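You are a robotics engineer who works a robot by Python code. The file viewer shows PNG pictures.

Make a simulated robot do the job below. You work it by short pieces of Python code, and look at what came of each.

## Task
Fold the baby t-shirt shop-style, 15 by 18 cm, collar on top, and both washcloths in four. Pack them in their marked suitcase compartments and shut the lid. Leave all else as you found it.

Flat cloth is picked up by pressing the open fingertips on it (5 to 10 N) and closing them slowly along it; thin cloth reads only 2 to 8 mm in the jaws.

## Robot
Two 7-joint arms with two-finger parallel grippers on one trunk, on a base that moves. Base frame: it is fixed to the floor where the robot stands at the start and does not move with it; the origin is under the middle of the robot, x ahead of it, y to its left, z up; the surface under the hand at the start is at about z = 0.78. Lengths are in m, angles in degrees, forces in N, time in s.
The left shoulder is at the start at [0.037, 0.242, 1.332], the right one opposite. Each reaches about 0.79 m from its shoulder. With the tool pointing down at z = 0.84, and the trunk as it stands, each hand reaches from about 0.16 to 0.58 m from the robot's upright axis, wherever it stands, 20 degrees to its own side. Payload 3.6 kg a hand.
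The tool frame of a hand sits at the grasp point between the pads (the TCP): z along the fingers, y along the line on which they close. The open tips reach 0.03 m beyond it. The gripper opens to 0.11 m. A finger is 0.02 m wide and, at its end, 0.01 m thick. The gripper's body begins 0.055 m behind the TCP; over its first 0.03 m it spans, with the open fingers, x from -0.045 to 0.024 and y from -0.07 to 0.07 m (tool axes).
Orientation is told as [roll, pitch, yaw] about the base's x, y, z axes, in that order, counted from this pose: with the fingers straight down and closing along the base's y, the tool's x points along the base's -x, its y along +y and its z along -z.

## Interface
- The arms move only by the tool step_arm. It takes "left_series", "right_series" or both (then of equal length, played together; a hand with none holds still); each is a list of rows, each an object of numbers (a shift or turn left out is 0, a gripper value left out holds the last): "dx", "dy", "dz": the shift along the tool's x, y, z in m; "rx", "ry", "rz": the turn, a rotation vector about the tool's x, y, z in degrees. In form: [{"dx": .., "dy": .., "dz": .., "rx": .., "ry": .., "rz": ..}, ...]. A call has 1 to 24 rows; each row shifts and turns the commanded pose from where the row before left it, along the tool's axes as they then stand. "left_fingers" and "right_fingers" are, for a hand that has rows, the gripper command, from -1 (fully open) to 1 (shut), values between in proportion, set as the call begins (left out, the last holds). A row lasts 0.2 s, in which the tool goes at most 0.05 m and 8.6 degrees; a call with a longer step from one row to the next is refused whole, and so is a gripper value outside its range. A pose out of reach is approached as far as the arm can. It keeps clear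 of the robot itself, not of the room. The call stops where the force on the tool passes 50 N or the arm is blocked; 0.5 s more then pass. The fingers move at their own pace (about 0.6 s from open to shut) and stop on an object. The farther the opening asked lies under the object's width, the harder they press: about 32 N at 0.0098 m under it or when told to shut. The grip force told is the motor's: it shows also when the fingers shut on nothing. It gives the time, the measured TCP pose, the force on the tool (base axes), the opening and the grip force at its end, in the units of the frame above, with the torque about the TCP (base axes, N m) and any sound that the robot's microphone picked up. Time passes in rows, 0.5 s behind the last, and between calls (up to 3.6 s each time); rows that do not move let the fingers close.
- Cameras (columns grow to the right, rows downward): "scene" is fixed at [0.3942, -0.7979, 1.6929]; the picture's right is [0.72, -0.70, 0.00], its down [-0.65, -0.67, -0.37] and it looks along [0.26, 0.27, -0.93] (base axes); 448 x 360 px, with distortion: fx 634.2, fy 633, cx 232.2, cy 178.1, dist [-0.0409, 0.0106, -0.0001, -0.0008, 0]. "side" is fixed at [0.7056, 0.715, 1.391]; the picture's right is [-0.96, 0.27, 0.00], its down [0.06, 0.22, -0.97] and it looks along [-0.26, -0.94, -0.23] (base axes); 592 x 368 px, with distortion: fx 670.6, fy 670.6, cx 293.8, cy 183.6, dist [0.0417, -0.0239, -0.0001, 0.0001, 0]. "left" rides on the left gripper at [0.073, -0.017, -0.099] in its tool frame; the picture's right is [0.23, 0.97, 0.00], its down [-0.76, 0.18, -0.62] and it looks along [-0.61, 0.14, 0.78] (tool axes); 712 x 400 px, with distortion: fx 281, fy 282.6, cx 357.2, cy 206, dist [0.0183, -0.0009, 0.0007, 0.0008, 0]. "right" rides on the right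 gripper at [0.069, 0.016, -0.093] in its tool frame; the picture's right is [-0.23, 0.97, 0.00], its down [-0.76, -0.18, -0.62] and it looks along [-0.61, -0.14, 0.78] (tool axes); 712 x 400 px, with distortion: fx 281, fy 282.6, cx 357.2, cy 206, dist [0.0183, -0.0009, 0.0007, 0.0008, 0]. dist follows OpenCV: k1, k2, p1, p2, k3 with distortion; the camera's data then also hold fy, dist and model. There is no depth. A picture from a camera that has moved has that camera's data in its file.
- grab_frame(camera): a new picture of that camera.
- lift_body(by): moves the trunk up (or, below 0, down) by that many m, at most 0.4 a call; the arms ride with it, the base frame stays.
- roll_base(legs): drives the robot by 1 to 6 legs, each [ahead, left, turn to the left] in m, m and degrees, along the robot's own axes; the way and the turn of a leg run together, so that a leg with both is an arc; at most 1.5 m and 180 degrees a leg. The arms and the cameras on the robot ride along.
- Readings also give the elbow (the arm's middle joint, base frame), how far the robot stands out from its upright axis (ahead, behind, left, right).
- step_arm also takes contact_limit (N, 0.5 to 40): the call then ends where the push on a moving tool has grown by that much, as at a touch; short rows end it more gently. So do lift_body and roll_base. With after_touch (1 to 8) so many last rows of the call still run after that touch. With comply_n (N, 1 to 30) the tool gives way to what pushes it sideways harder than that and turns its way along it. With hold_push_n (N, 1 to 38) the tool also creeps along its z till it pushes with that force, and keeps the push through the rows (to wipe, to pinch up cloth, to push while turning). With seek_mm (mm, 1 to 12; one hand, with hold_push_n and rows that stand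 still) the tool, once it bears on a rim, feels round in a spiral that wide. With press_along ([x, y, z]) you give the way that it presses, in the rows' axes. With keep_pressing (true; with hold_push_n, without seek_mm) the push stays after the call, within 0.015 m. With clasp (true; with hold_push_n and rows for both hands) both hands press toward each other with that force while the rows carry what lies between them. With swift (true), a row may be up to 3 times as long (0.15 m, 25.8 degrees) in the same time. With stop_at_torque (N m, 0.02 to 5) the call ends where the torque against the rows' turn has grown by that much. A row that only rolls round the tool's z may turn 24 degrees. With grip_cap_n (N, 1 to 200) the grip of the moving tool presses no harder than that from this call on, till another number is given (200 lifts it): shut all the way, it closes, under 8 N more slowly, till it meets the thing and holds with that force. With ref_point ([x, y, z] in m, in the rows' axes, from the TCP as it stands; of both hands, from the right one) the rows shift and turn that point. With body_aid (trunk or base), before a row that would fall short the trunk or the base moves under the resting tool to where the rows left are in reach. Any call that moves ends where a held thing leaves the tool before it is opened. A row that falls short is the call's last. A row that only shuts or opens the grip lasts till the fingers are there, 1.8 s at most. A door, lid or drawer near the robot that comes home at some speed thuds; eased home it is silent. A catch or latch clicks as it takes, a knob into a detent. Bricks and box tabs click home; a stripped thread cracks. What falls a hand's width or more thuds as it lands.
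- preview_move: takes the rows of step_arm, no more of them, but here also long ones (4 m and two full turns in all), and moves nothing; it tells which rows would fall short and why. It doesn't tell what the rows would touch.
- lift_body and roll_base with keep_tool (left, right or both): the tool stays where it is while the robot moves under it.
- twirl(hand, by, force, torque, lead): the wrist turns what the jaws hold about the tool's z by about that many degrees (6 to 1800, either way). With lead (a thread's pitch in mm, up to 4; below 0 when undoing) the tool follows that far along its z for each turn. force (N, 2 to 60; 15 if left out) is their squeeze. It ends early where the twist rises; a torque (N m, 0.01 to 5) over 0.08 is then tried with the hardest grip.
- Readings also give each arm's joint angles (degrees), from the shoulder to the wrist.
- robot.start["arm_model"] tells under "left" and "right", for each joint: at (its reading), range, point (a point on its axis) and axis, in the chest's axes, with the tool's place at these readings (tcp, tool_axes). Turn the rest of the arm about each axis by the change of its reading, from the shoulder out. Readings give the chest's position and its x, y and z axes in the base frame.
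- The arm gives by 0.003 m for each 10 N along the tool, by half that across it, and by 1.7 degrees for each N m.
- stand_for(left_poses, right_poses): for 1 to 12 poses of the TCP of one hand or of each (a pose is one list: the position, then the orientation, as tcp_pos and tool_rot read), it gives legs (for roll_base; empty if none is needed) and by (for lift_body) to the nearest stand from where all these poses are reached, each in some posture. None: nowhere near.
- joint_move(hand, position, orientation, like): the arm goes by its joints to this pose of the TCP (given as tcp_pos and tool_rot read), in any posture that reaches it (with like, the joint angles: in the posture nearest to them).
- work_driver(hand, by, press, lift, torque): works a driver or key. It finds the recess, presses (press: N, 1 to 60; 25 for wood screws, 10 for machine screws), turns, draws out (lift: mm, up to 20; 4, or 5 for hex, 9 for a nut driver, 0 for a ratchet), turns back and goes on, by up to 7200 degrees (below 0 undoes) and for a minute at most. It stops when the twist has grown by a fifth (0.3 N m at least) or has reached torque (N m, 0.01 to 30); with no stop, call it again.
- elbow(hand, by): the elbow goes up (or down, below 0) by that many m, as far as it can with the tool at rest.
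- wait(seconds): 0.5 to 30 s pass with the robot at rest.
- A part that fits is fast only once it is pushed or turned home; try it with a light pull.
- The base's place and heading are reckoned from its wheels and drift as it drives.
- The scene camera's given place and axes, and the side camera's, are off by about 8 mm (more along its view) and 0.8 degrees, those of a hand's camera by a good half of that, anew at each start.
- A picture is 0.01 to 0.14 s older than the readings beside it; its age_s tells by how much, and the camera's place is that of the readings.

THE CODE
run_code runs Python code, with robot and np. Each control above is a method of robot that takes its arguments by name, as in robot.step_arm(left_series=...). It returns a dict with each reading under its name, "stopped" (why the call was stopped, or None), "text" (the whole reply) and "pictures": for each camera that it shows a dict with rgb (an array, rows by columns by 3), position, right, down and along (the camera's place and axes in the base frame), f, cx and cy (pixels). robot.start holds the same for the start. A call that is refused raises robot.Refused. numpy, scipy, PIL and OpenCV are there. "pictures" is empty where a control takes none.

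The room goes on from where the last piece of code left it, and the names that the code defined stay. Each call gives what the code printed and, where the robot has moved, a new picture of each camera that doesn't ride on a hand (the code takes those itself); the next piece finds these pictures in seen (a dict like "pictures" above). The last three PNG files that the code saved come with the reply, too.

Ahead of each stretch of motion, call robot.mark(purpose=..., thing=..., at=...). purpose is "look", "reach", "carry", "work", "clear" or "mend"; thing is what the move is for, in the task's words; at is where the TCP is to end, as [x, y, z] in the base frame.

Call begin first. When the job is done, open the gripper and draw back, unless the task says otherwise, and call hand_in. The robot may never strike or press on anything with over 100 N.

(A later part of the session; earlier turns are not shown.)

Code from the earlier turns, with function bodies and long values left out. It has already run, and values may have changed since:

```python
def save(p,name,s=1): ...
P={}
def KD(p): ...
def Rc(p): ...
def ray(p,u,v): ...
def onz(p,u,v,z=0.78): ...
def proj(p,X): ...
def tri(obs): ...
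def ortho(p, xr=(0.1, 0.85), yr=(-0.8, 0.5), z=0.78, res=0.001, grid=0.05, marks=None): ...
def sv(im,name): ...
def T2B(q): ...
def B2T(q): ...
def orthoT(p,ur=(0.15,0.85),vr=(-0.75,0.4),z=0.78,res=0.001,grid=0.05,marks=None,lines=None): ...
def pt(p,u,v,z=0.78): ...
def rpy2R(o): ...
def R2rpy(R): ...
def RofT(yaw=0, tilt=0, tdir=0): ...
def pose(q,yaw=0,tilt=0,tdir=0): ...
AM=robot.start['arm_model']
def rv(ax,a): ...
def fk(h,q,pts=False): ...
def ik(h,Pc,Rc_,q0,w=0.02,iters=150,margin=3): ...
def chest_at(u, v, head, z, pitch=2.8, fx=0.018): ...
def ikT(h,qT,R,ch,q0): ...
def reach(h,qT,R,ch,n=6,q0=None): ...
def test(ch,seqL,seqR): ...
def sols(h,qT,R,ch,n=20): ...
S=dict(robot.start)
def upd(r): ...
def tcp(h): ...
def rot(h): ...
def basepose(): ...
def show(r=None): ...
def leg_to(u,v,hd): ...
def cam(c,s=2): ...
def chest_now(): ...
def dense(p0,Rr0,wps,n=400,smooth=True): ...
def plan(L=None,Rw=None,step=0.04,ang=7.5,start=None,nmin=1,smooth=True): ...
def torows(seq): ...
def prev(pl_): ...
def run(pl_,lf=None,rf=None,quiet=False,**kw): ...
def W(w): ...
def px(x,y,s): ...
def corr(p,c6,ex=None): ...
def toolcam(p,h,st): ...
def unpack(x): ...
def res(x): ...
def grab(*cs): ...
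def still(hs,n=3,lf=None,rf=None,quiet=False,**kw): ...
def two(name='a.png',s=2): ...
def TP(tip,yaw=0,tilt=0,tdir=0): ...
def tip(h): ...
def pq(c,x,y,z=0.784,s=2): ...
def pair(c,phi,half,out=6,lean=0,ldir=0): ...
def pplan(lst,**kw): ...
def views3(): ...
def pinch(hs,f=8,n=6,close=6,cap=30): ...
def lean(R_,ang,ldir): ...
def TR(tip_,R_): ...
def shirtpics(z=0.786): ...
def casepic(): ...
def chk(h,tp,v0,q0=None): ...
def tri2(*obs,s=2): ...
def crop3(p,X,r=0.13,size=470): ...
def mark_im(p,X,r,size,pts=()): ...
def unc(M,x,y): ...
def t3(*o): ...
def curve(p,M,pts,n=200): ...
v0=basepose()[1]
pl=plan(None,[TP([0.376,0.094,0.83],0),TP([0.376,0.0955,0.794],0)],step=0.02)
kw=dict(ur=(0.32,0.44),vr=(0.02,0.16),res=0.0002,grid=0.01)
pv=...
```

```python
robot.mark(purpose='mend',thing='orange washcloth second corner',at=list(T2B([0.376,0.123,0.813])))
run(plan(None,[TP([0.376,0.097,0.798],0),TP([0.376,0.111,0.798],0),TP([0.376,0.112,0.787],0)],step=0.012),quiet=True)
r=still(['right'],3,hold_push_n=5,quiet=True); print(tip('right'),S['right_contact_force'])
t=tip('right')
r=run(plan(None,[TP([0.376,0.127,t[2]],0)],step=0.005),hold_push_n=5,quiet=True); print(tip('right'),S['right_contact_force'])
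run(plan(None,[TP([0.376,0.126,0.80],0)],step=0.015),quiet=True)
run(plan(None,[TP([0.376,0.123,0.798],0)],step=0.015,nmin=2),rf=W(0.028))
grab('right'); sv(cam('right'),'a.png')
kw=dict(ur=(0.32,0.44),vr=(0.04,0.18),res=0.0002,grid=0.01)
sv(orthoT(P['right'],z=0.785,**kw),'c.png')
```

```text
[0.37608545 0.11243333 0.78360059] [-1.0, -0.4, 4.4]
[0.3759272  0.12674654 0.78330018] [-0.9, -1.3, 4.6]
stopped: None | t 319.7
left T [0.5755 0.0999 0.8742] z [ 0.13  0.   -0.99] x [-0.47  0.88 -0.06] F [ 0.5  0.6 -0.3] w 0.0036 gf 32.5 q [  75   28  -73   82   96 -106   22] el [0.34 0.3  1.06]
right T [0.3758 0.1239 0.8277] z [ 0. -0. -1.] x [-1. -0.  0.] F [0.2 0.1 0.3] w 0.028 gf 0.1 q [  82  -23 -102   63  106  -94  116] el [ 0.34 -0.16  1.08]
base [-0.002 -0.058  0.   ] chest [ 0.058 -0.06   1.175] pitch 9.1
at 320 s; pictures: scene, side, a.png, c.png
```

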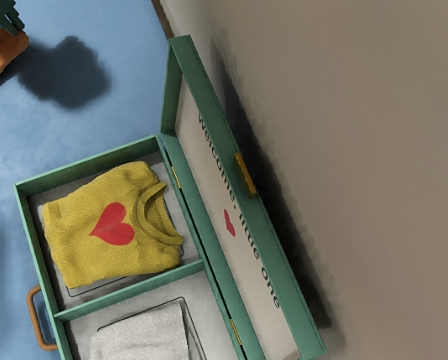

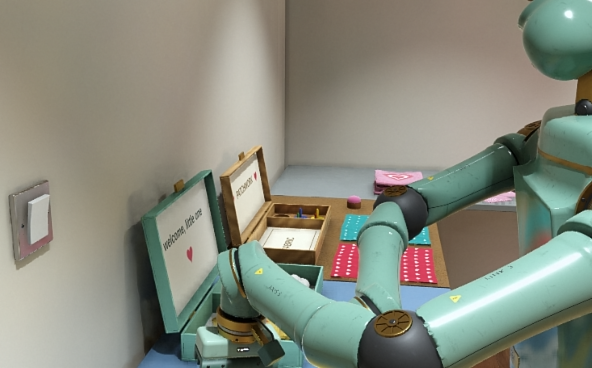

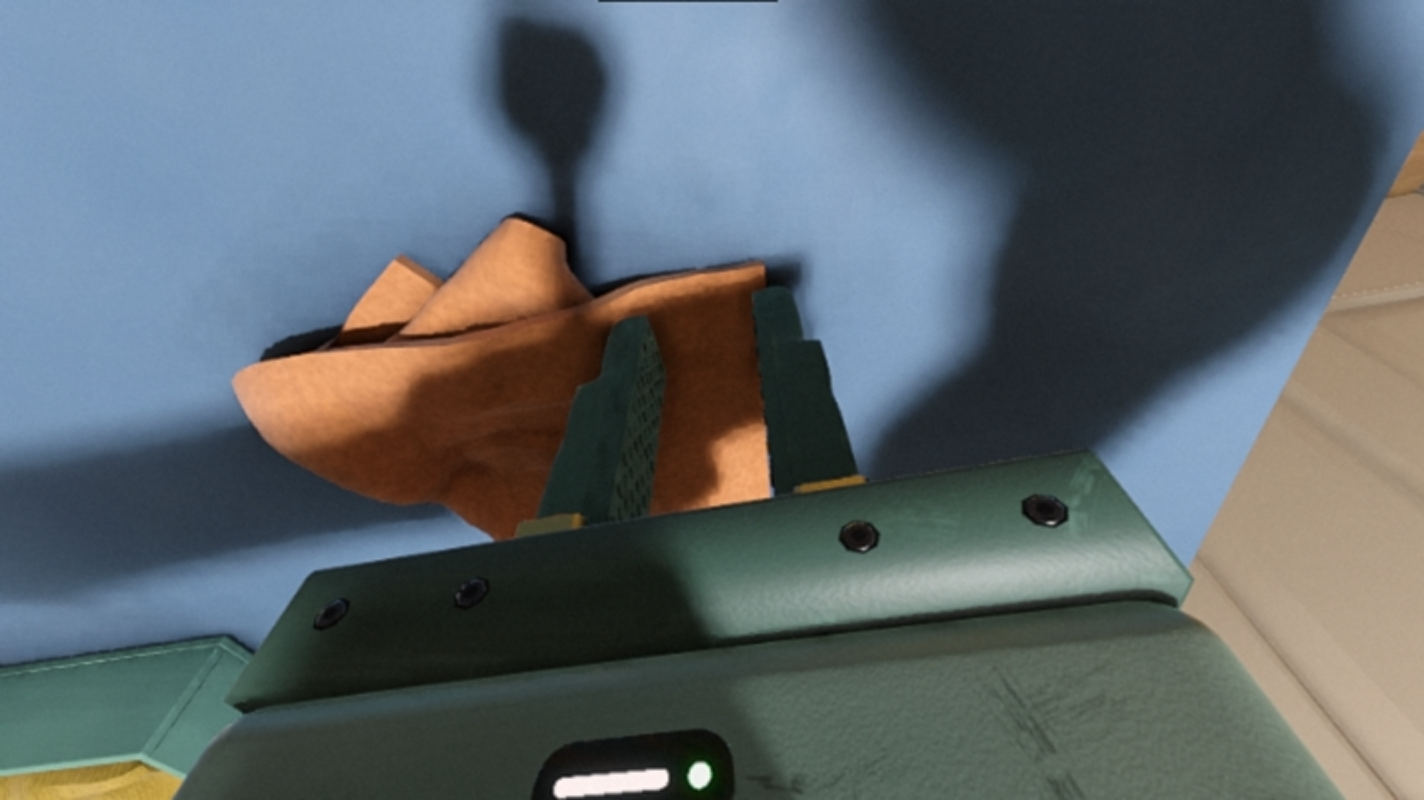

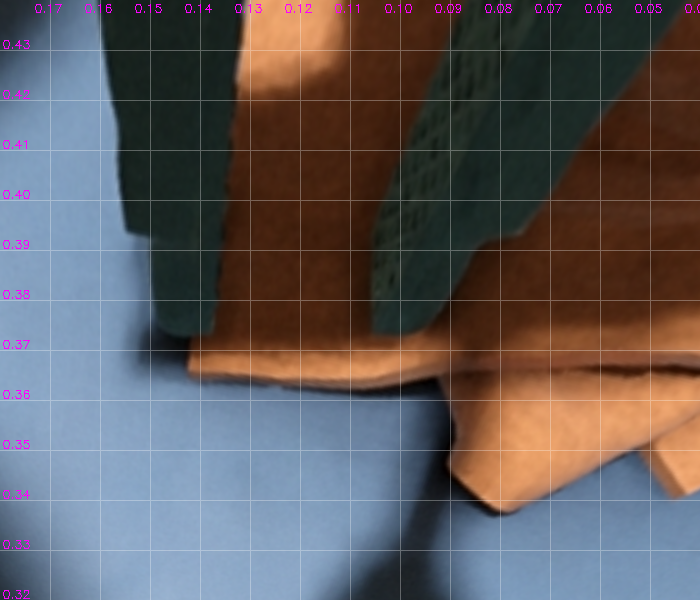

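```python
run(plan(None,[TP([0.378,0.123,0.788],0)],step=0.012),quiet=True)
pinch(['right'],f=8,n=3,close=4)
grab('right'); sv(cam('right'),'a.png')
```

```text
pressed [('right', array([0.3782, 0.1225, 0.7847]), 5.4)]
stopped: None | t 327.0
left T [0.5751 0.0997 0.8744] z [ 0.14  0.   -0.99] x [-0.47  0.88 -0.06] F [ 0.3  0.8 -0.4] w 0.0036 gf 31.3 q [  75   28  -73   82   96 -106   22] el [0.34 0.3  1.06]
right T [0.3781 0.1223 0.8127] z [ 0.  0. -1.] x [-1.  0. -0.] F [-0.8 -1.7  7. ] w 0.0 gf 14.3 q [  80  -23 -103   61  104  -92  115] el [ 0.34 -0.15  1.07]
base [-0.002 -0.058  0.   ] chest [ 0.057 -0.061  1.175] pitch 9.1
at 327 s; pictures: scene, side, a.png
```

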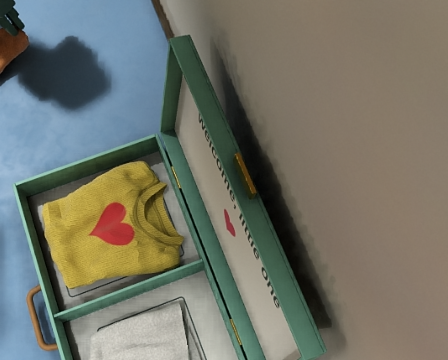

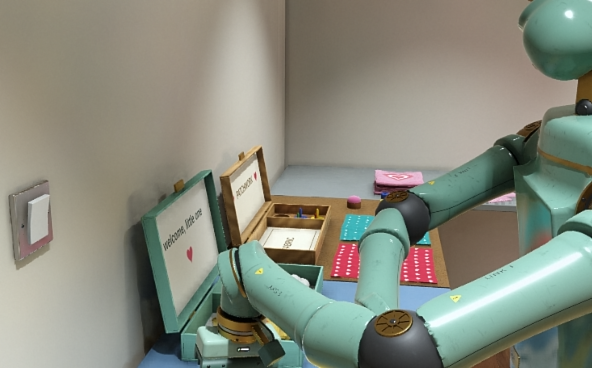

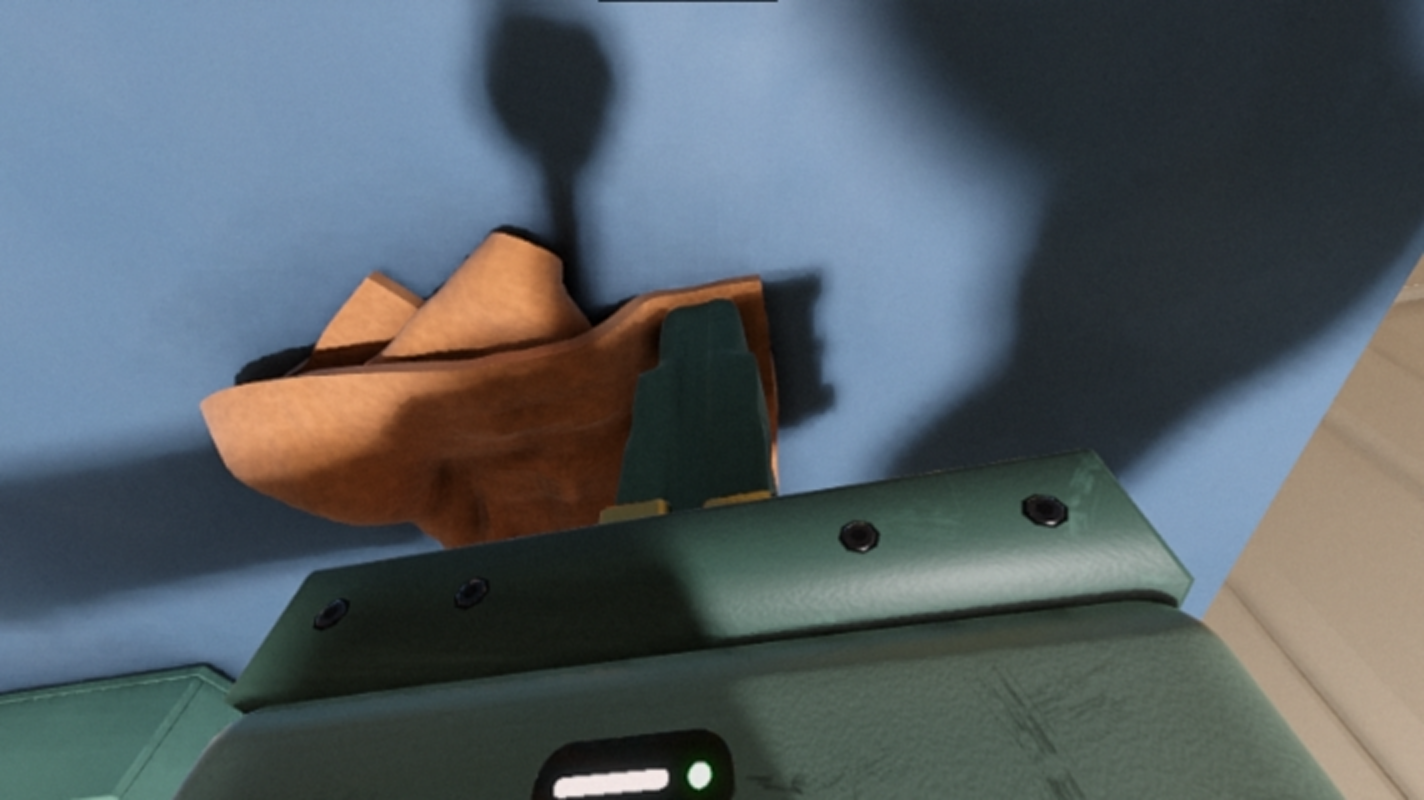

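```python
robot.mark(purpose='mend',thing='orange washcloth second corner',at=list(T2B([0.378,0.138,0.813])))
run(plan(None,[TP([0.378,0.122,0.792],0)],step=0.015),quiet=True)
r=upd(robot.roll_base(legs=[leg_to(0.0,0.02,0)],keep_tool='both')); show(r)
run(plan(None,[TP([0.378,0.122,0.784],0)],step=0.012),quiet=True)
r=still(['right'],2,hold_push_n=5,quiet=True); t=tip('right'); print(t,S['right_contact_force'])
r=run(plan(None,[TP([0.379,0.148,t[2]],0)],step=0.007),hold_push_n=5,quiet=True); print(tip('right'),S['right_contact_force'])
run(plan(None,[TP([0.379,0.147,0.80],0)],step=0.018),quiet=True)
run(plan(None,[TP([0.38,0.136,0.797],0)],step=0.015,nmin=2),rf=W(0.04))
grab('right'); sv(cam('right'),'a.png')
kw=dict(ur=(0.32,0.44),vr=(0.06,0.20),res=0.0002,grid=0.01)
sv(orthoT(P['right'],z=0.785,**kw),'c.png')
```

```text
stopped: None | t 330.0
left T [0.5753 0.0994 0.8746] z [ 0.14 -0.   -0.99] x [-0.46  0.88 -0.07] F [ 0.3  0.  -0.3] w 0.0036 gf 32.1 q [  77   17  -75   77   95 -106   28] el [0.37 0.33 1.06]
right T [0.3784 0.1208 0.8189] z [ 0.  0. -1.] x [-1.    0.01 -0.  ] F [-0.   0.3  0.1] w 0.0 gf 13.9 q [  84   -7 -104   84  102  -91  122] el [ 0.37 -0.16  1.08]
base [ 0.002  0.019 -0.4  ] chest [0.06  0.018 1.174] pitch 9.1
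[0.37798868 0.12208436 0.78320023] [-0.8, -0.2, 4.3]
[0.37880262 0.14782061 0.78310018] [-0.3, -1.7, 4.4]
stopped: None | t 333.6
left T [0.5753 0.0999 0.8746] z [ 0.14 -0.   -0.99] x [-0.46  0.88 -0.07] F [ 0.2  0.6 -0.3] w 0.0036 gf 31.9 q [  77   17  -75   77   95 -106   28] el [0.37 0.33 1.06]
right T [0.38   0.1364 0.8269] z [-0.  0. -1.] x [-1.    0.01  0.  ] F [-0.   0.1  0.1] w 0.04 gf 0.1 q [  84  -10 -103   81  104  -92  122] el [ 0.37 -0.14  1.09]
base [ 0.002  0.019 -0.4  ] chest [0.06  0.018 1.174] pitch 9.1
at 334 s; pictures: scene, side, a.png, c.png
```

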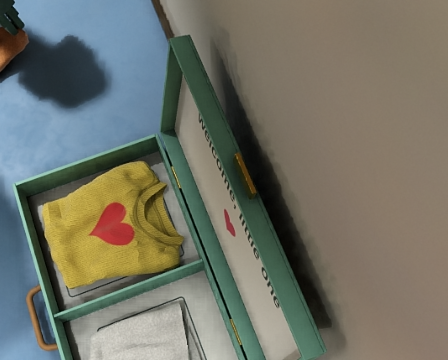

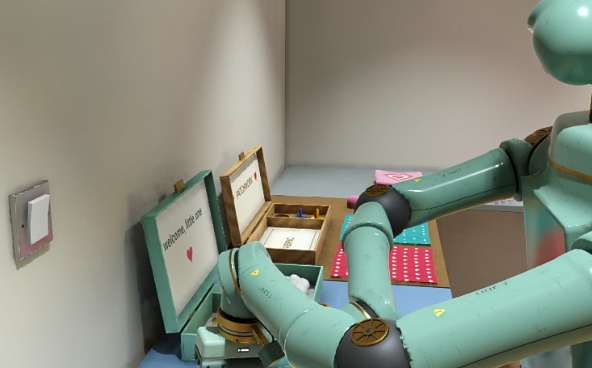

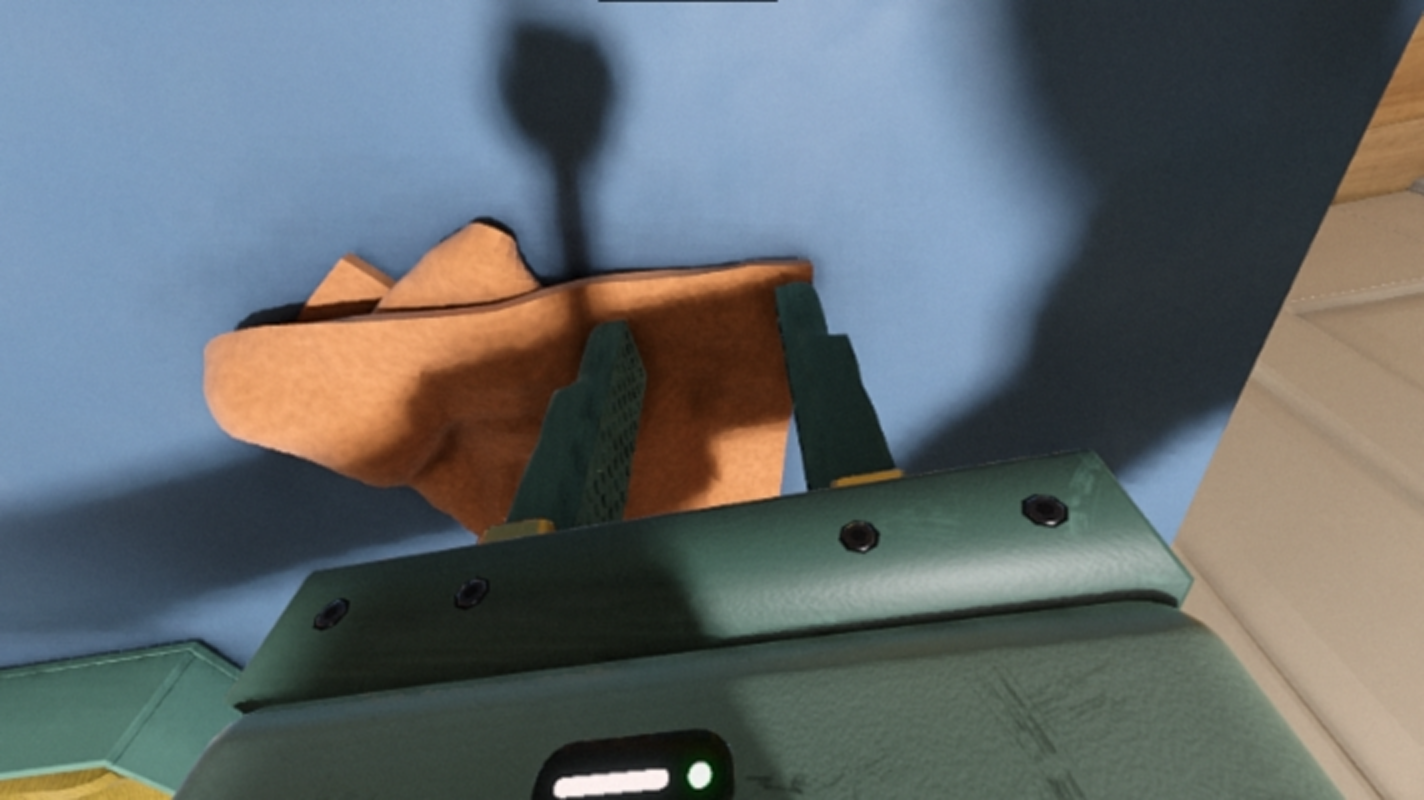

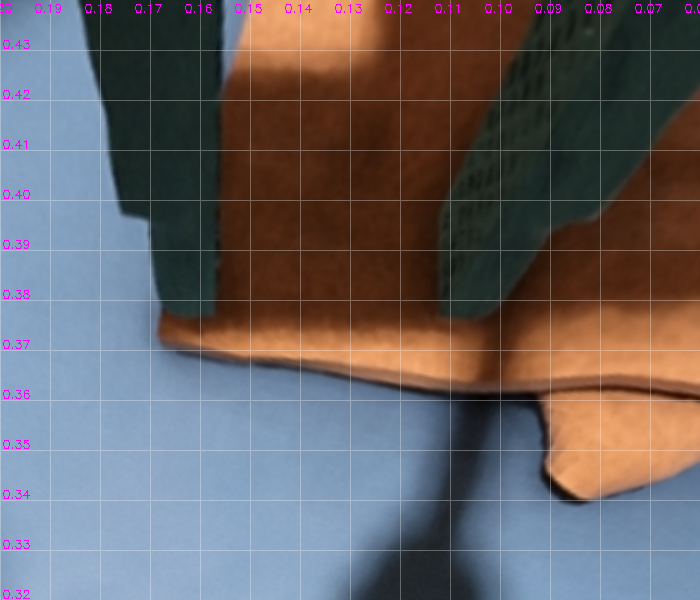

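```python
run(plan(None,[TP([0.384,0.139,0.787],-10)],step=0.012),quiet=True)
r=still(['right'],4,hold_push_n=9,quiet=True); print(tip('right'),S['right_contact_force'])
if S['right_contact_force'][2]<7.5: r=still(['right'],3,hold_push_n=9,quiet=True); print(tip('right'),S['right_contact_force'])
still(['right'],4,rf=1,hold_push_n=9,grip_cap_n=30)
grab('right'); sv(cam('right'),'a.png')
```

```text
[0.38469068 0.13934009 0.78290059] [1.0, -0.1, 8.0]
stopped: None | t 337.2
left T [0.5749 0.0999 0.8748] z [ 0.14 -0.   -0.99] x [-0.46  0.88 -0.07] F [ 0.2  0.3 -0.3] w 0.0036 gf 32.1 q [  77   17  -75   77   95 -106   28] el [0.37 0.33 1.06]
right T [0.3844 0.1398 0.8127] z [ 0. -0. -1.] x [-0.99  0.17 -0.01] F [-0.4  0.6  8.7] w 0.0042 gf 31.9 q [  83  -11 -105   78  103  -90  129] el [ 0.37 -0.14  1.08]
base [ 0.002  0.019 -0.4  ] chest [0.06  0.018 1.175] pitch 9.1
at 337 s; pictures: scene, side, a.png
```

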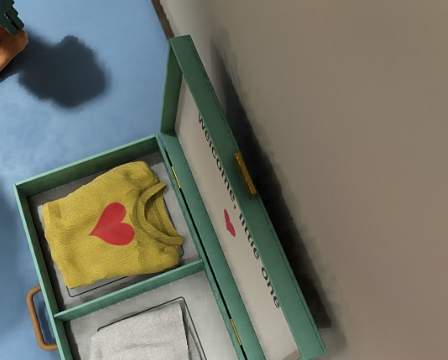

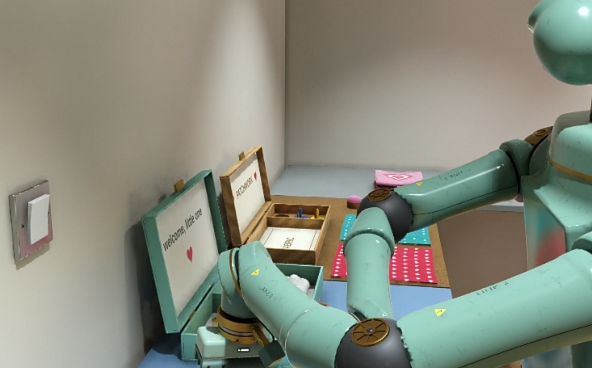

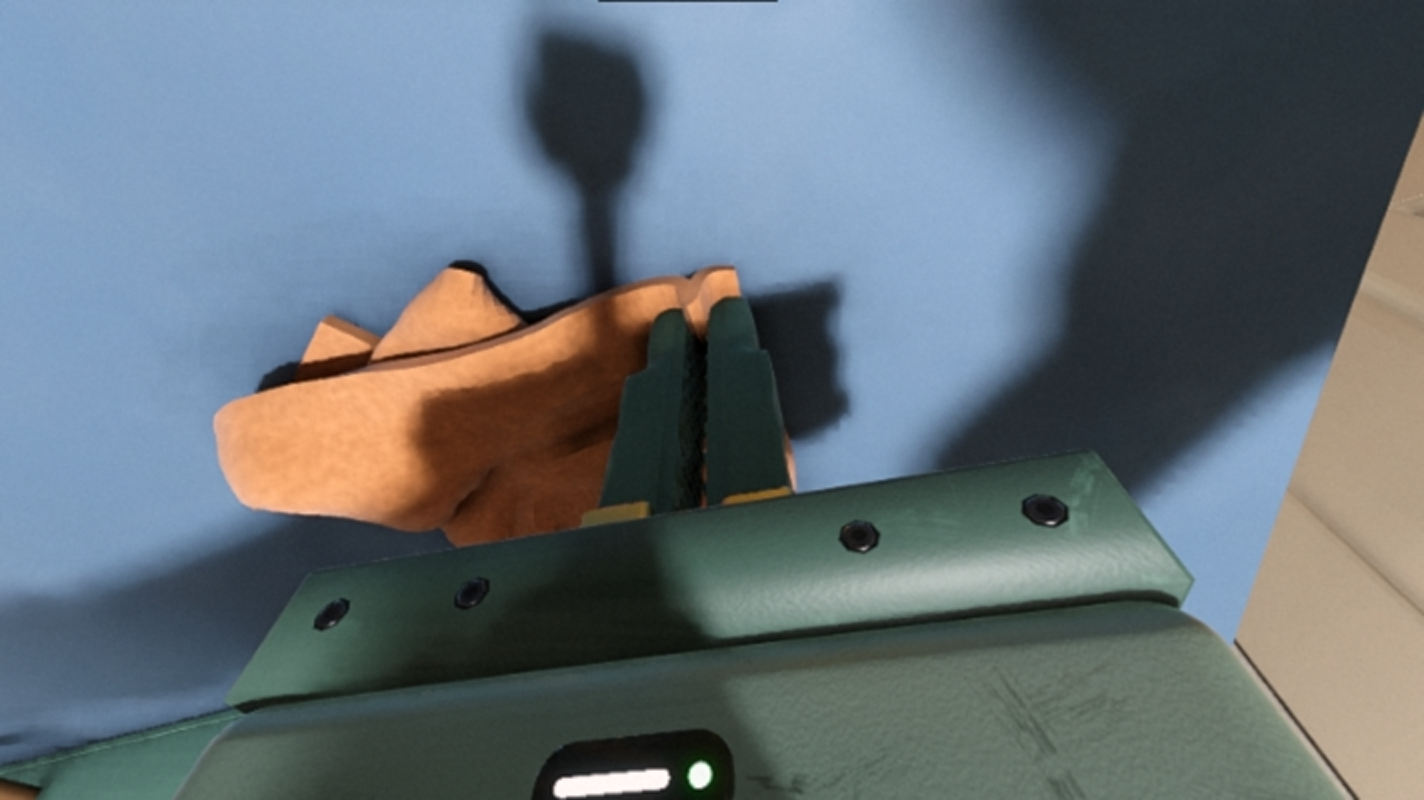

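```python
robot.mark(purpose='work',thing='spread orange washcloth',at=list(T2B([0.345,0.13,1.055])))
Lw=[TP([0.578,0.102,0.885],-52,6,0),TP([0.565,0.115,0.965],-30,0,0),TP([0.553,0.13,1.045],-10,6,180)]
Rw=[TP([0.376,0.138,0.85],-8),TP([0.358,0.134,0.945],-4),TP([0.345,0.13,1.025],0)]
pl=plan(Lw,Rw,step=0.03); print([round(float(np.linalg.norm((a[0]+0.03*B2T(a[1][:,2]))-(b[0]+0.03*B2T(b[1][:,2])))),3) for a,b in zip(pl['left'],pl['right'])])
pv=prev(pl)
if 'every row' in pv['text']:
    run(pl,lf=1,rf=1)
    views3()
```

```text
[0.208, 0.207, 0.207, 0.209, 0.209, 0.209, 0.209, 0.209, 0.209, 0.209]
preview 9 rows: every row is in reach
stopped: None | t 339.5
left T [0.5567 0.1302 1.0746] z [-0.11 -0.   -0.99] x [-0.98  0.17  0.1 ] F [ 0.1  0.7 -0.2] w 0.0036 gf 31.8 q [ 108   20  -87   71  146 -127   88] el [0.38 0.34 1.22]
right T [0.3453 0.1292 1.0518] z [ 0. -0. -1.] x [-1.    0.01 -0.  ] F [ 0.5 -0.2 -0.2] w 0.004 gf 31.1 q [ 113   -7  -89   95  138 -106  136] el [ 0.38 -0.16  1.25]
base [ 0.002  0.019 -0.4  ] chest [0.06  0.018 1.174] pitch 9.2
at 341 s; pictures: scene, side, a.png, b.png
```

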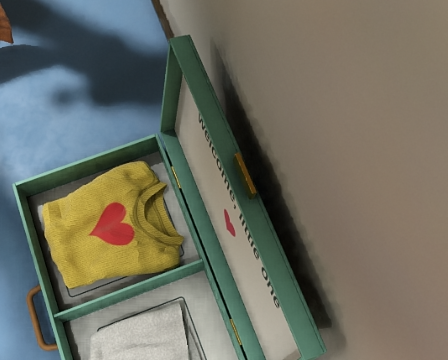

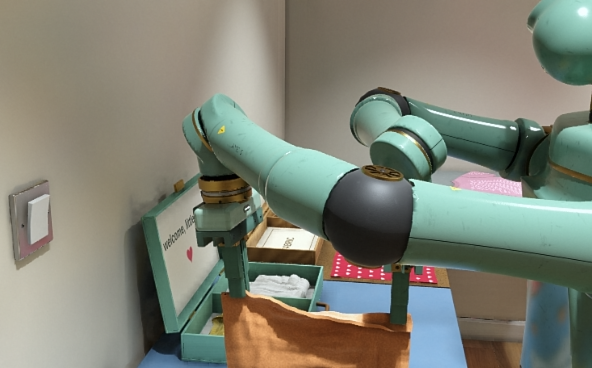

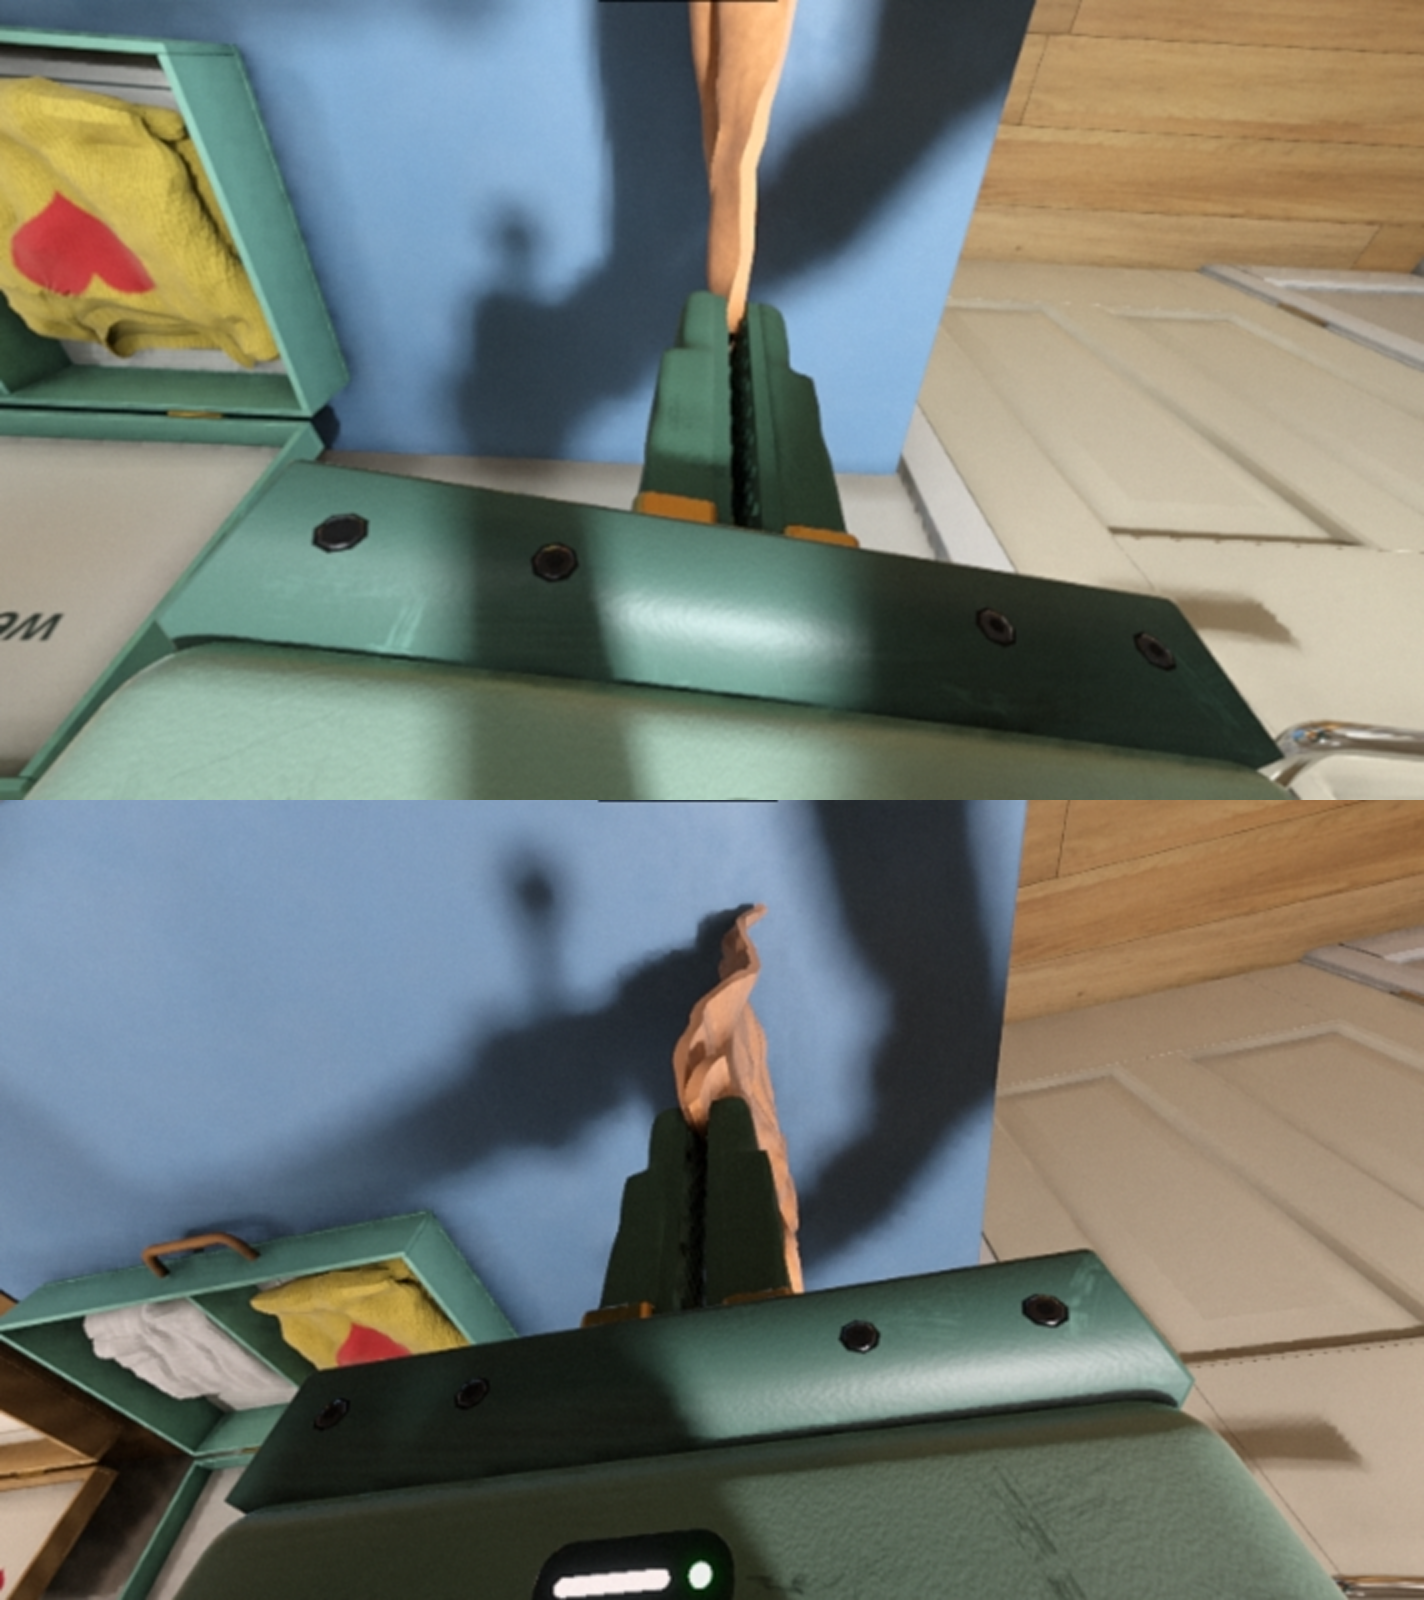

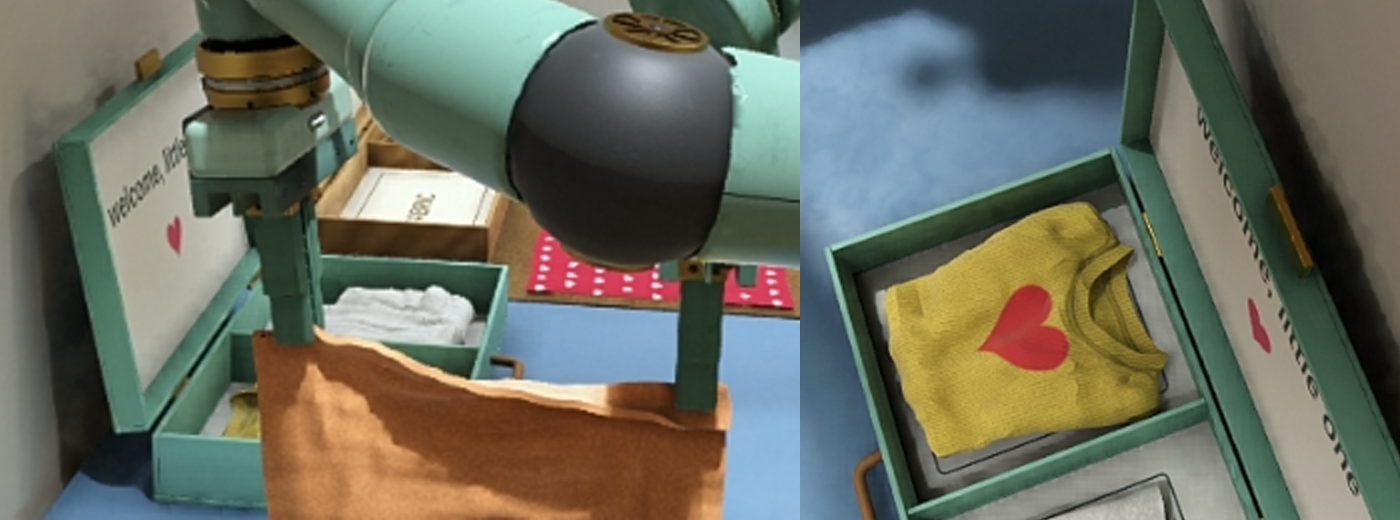

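```python
robot.mark(purpose='work',thing='fold orange washcloth in half',at=list(T2B([0.345,0.095,0.835])))
path=[(0.115,0.99),(0.065,0.945),(0.01,0.90),(-0.025,0.878)]
Rw=[TP([0.345,v,z],0) for v,z in path]
Lw=[TP([0.553,v+dv,z+dz],y,4,180) for (v,z),dv,dz,y in zip(path,[0,-0.003,-0.007,-0.01],[0.02,0.018,0.015,0.012],[-10,-5,5,10])]
pl=plan(Lw,Rw,step=0.02)
pv=prev(pl)
if 'every row' in pv['text']:
    run(pl,lf=1,rf=1)
    views3()
    kw=dict(ur=(0.28,0.64),vr=(-0.08,0.2),res=0.0006,grid=0.02)
    sv(np.hstack([orthoT(P['left'],z=0.785,**kw),orthoT(P['right'],z=0.785,**kw),orthoT(P['scene'],z=0.785,**kw)]),'c.png')
```

```text
preview 12 rows: every row is in reach
stopped: None | t 343.4
left T [ 0.5548 -0.0354  0.9201] z [-0.07  0.   -1.  ] x [-0.98 -0.17  0.07] F [ 0.2  1.  -0.2] w 0.0036 gf 32.4 q [  92   -8  -90   47  121 -107  100] el [0.38 0.18 1.13]
right T [ 0.3448 -0.0252  0.9073] z [-0.01  0.   -1.  ] x [-1.   -0.01  0.01] F [ 0.7 -0.1 -0.2] w 0.004 gf 32.2 q [  95   21 -100  123  110  -98  132] el [ 0.38 -0.31  1.14]
base [ 0.002  0.019 -0.4  ] chest [0.06  0.018 1.174] pitch 9.2
at 344 s; pictures: scene, side, a.png, b.png, c.png
```

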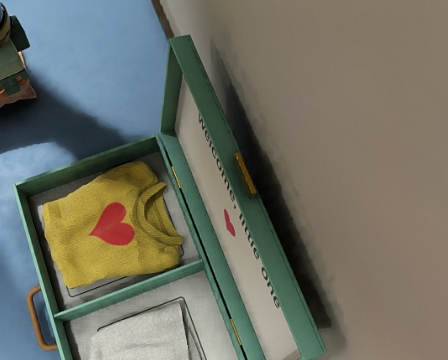

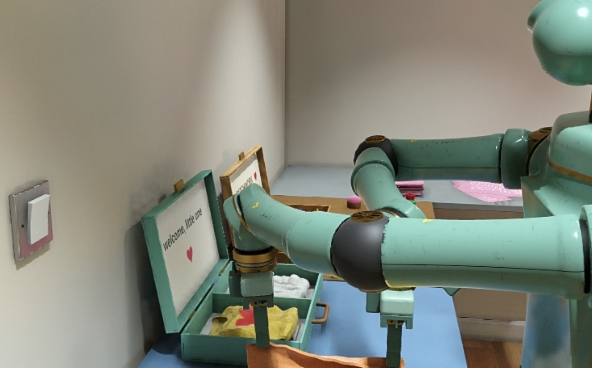

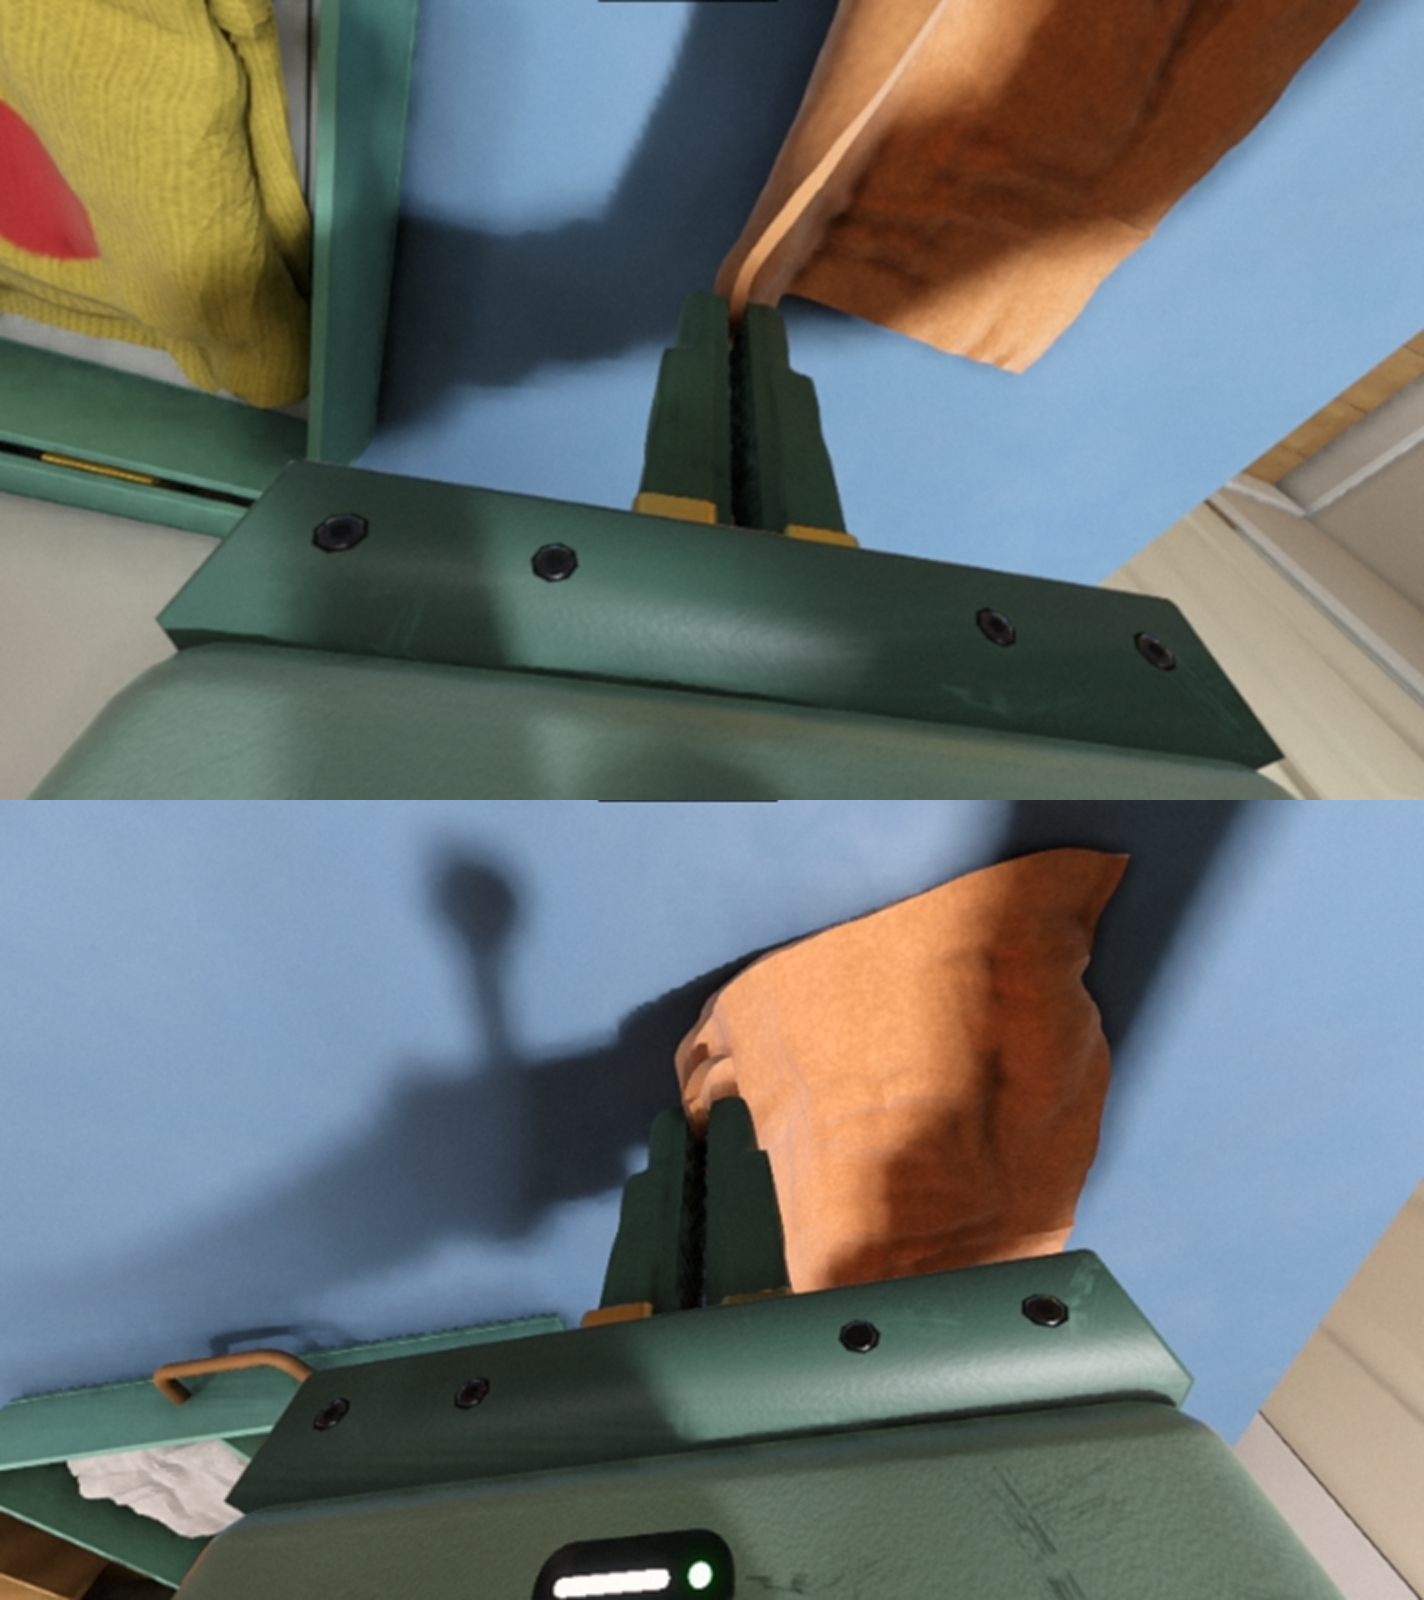

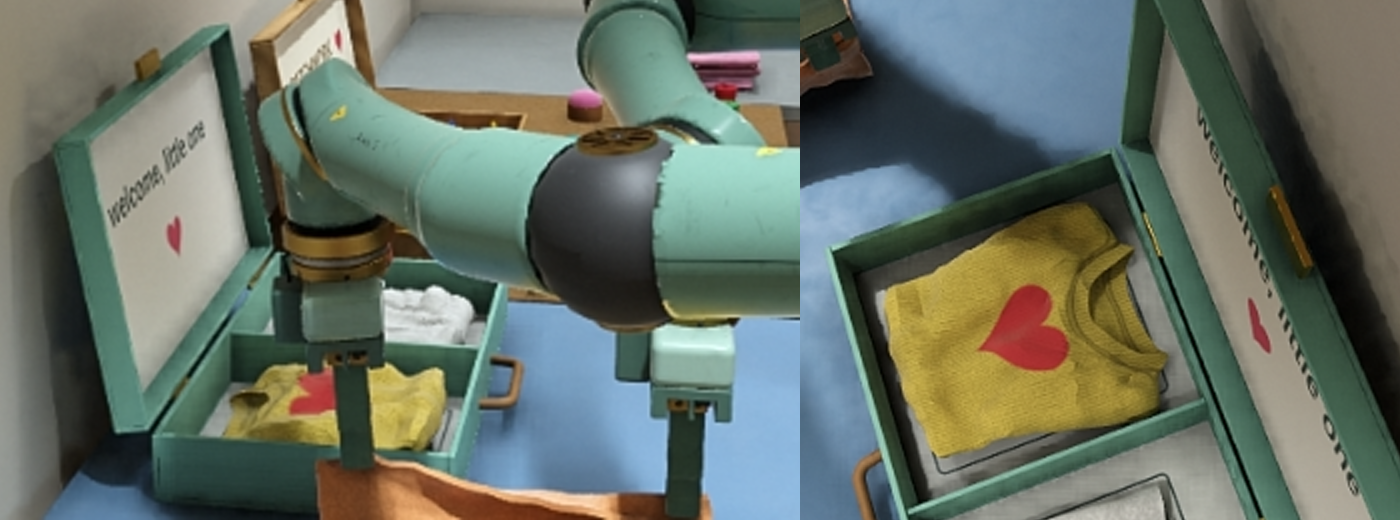

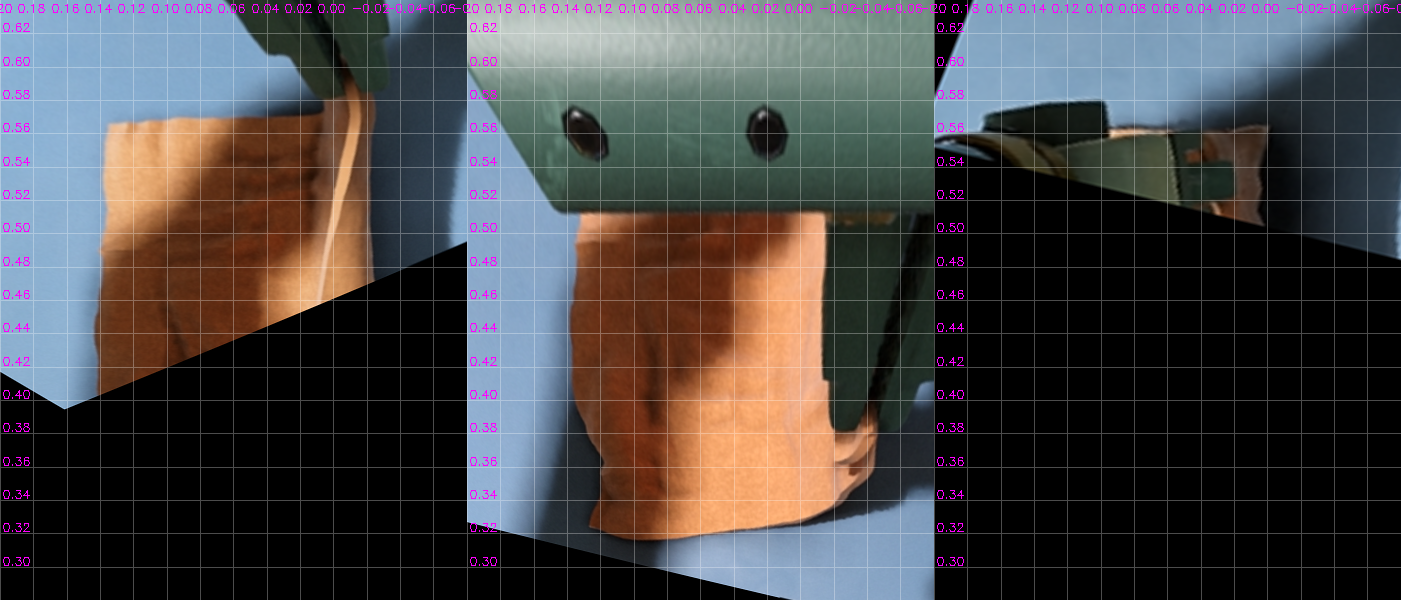

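```python
Rw=[TP([0.344,0.018,0.88],0,5,90),TP([0.342,0.058,0.862],0,13,90),TP([0.341,0.083,0.833],0,19,90),TP([0.341,0.094,0.806],0,22,90)]
Lw=[TP([0.552,0.02,0.893],0,4,90),TP([0.55,0.07,0.872],-15,12,80),TP([0.549,0.102,0.84],-32,18,62),TP([0.548,0.116,0.807],-42,22,50)]
pl=plan(Lw,Rw,step=0.02)
pv=prev(pl)
if 'every row' in pv['text']:
    run(pl,lf=1,rf=1)
    two()
    kw=dict(ur=(0.28,0.64),vr=(-0.06,0.2),res=0.0005,grid=0.02)
    sv(np.hstack([orthoT(P['left'],z=0.79,**kw),orthoT(P['right'],z=0.79,**kw)]),'c.png')
```

```text
preview 10 rows: every row is in reach
stopped: None | t 346.3
left T [0.5412 0.1078 0.8342] z [ 0.24  0.28 -0.93] x [-0.75  0.67  0.01] F [ 0.2  0.4 -0.2] w 0.0036 gf 31.6 q [  83   14  -98   82   91 -107   65] el [0.38 0.31 1.08]
right T [0.342  0.0826 0.8336] z [ 0.    0.37 -0.93] x [-1.  0. -0.] F [0.1 0.2 0.1] w 0.004 gf 32.1 q [ 72  15 -94 111  81 -80 121] el [ 0.35 -0.28  1.03]
base [ 0.002  0.019 -0.4  ] chest [0.06  0.018 1.175] pitch 9.1
at 346 s; pictures: scene, side, a.png, c.png
```

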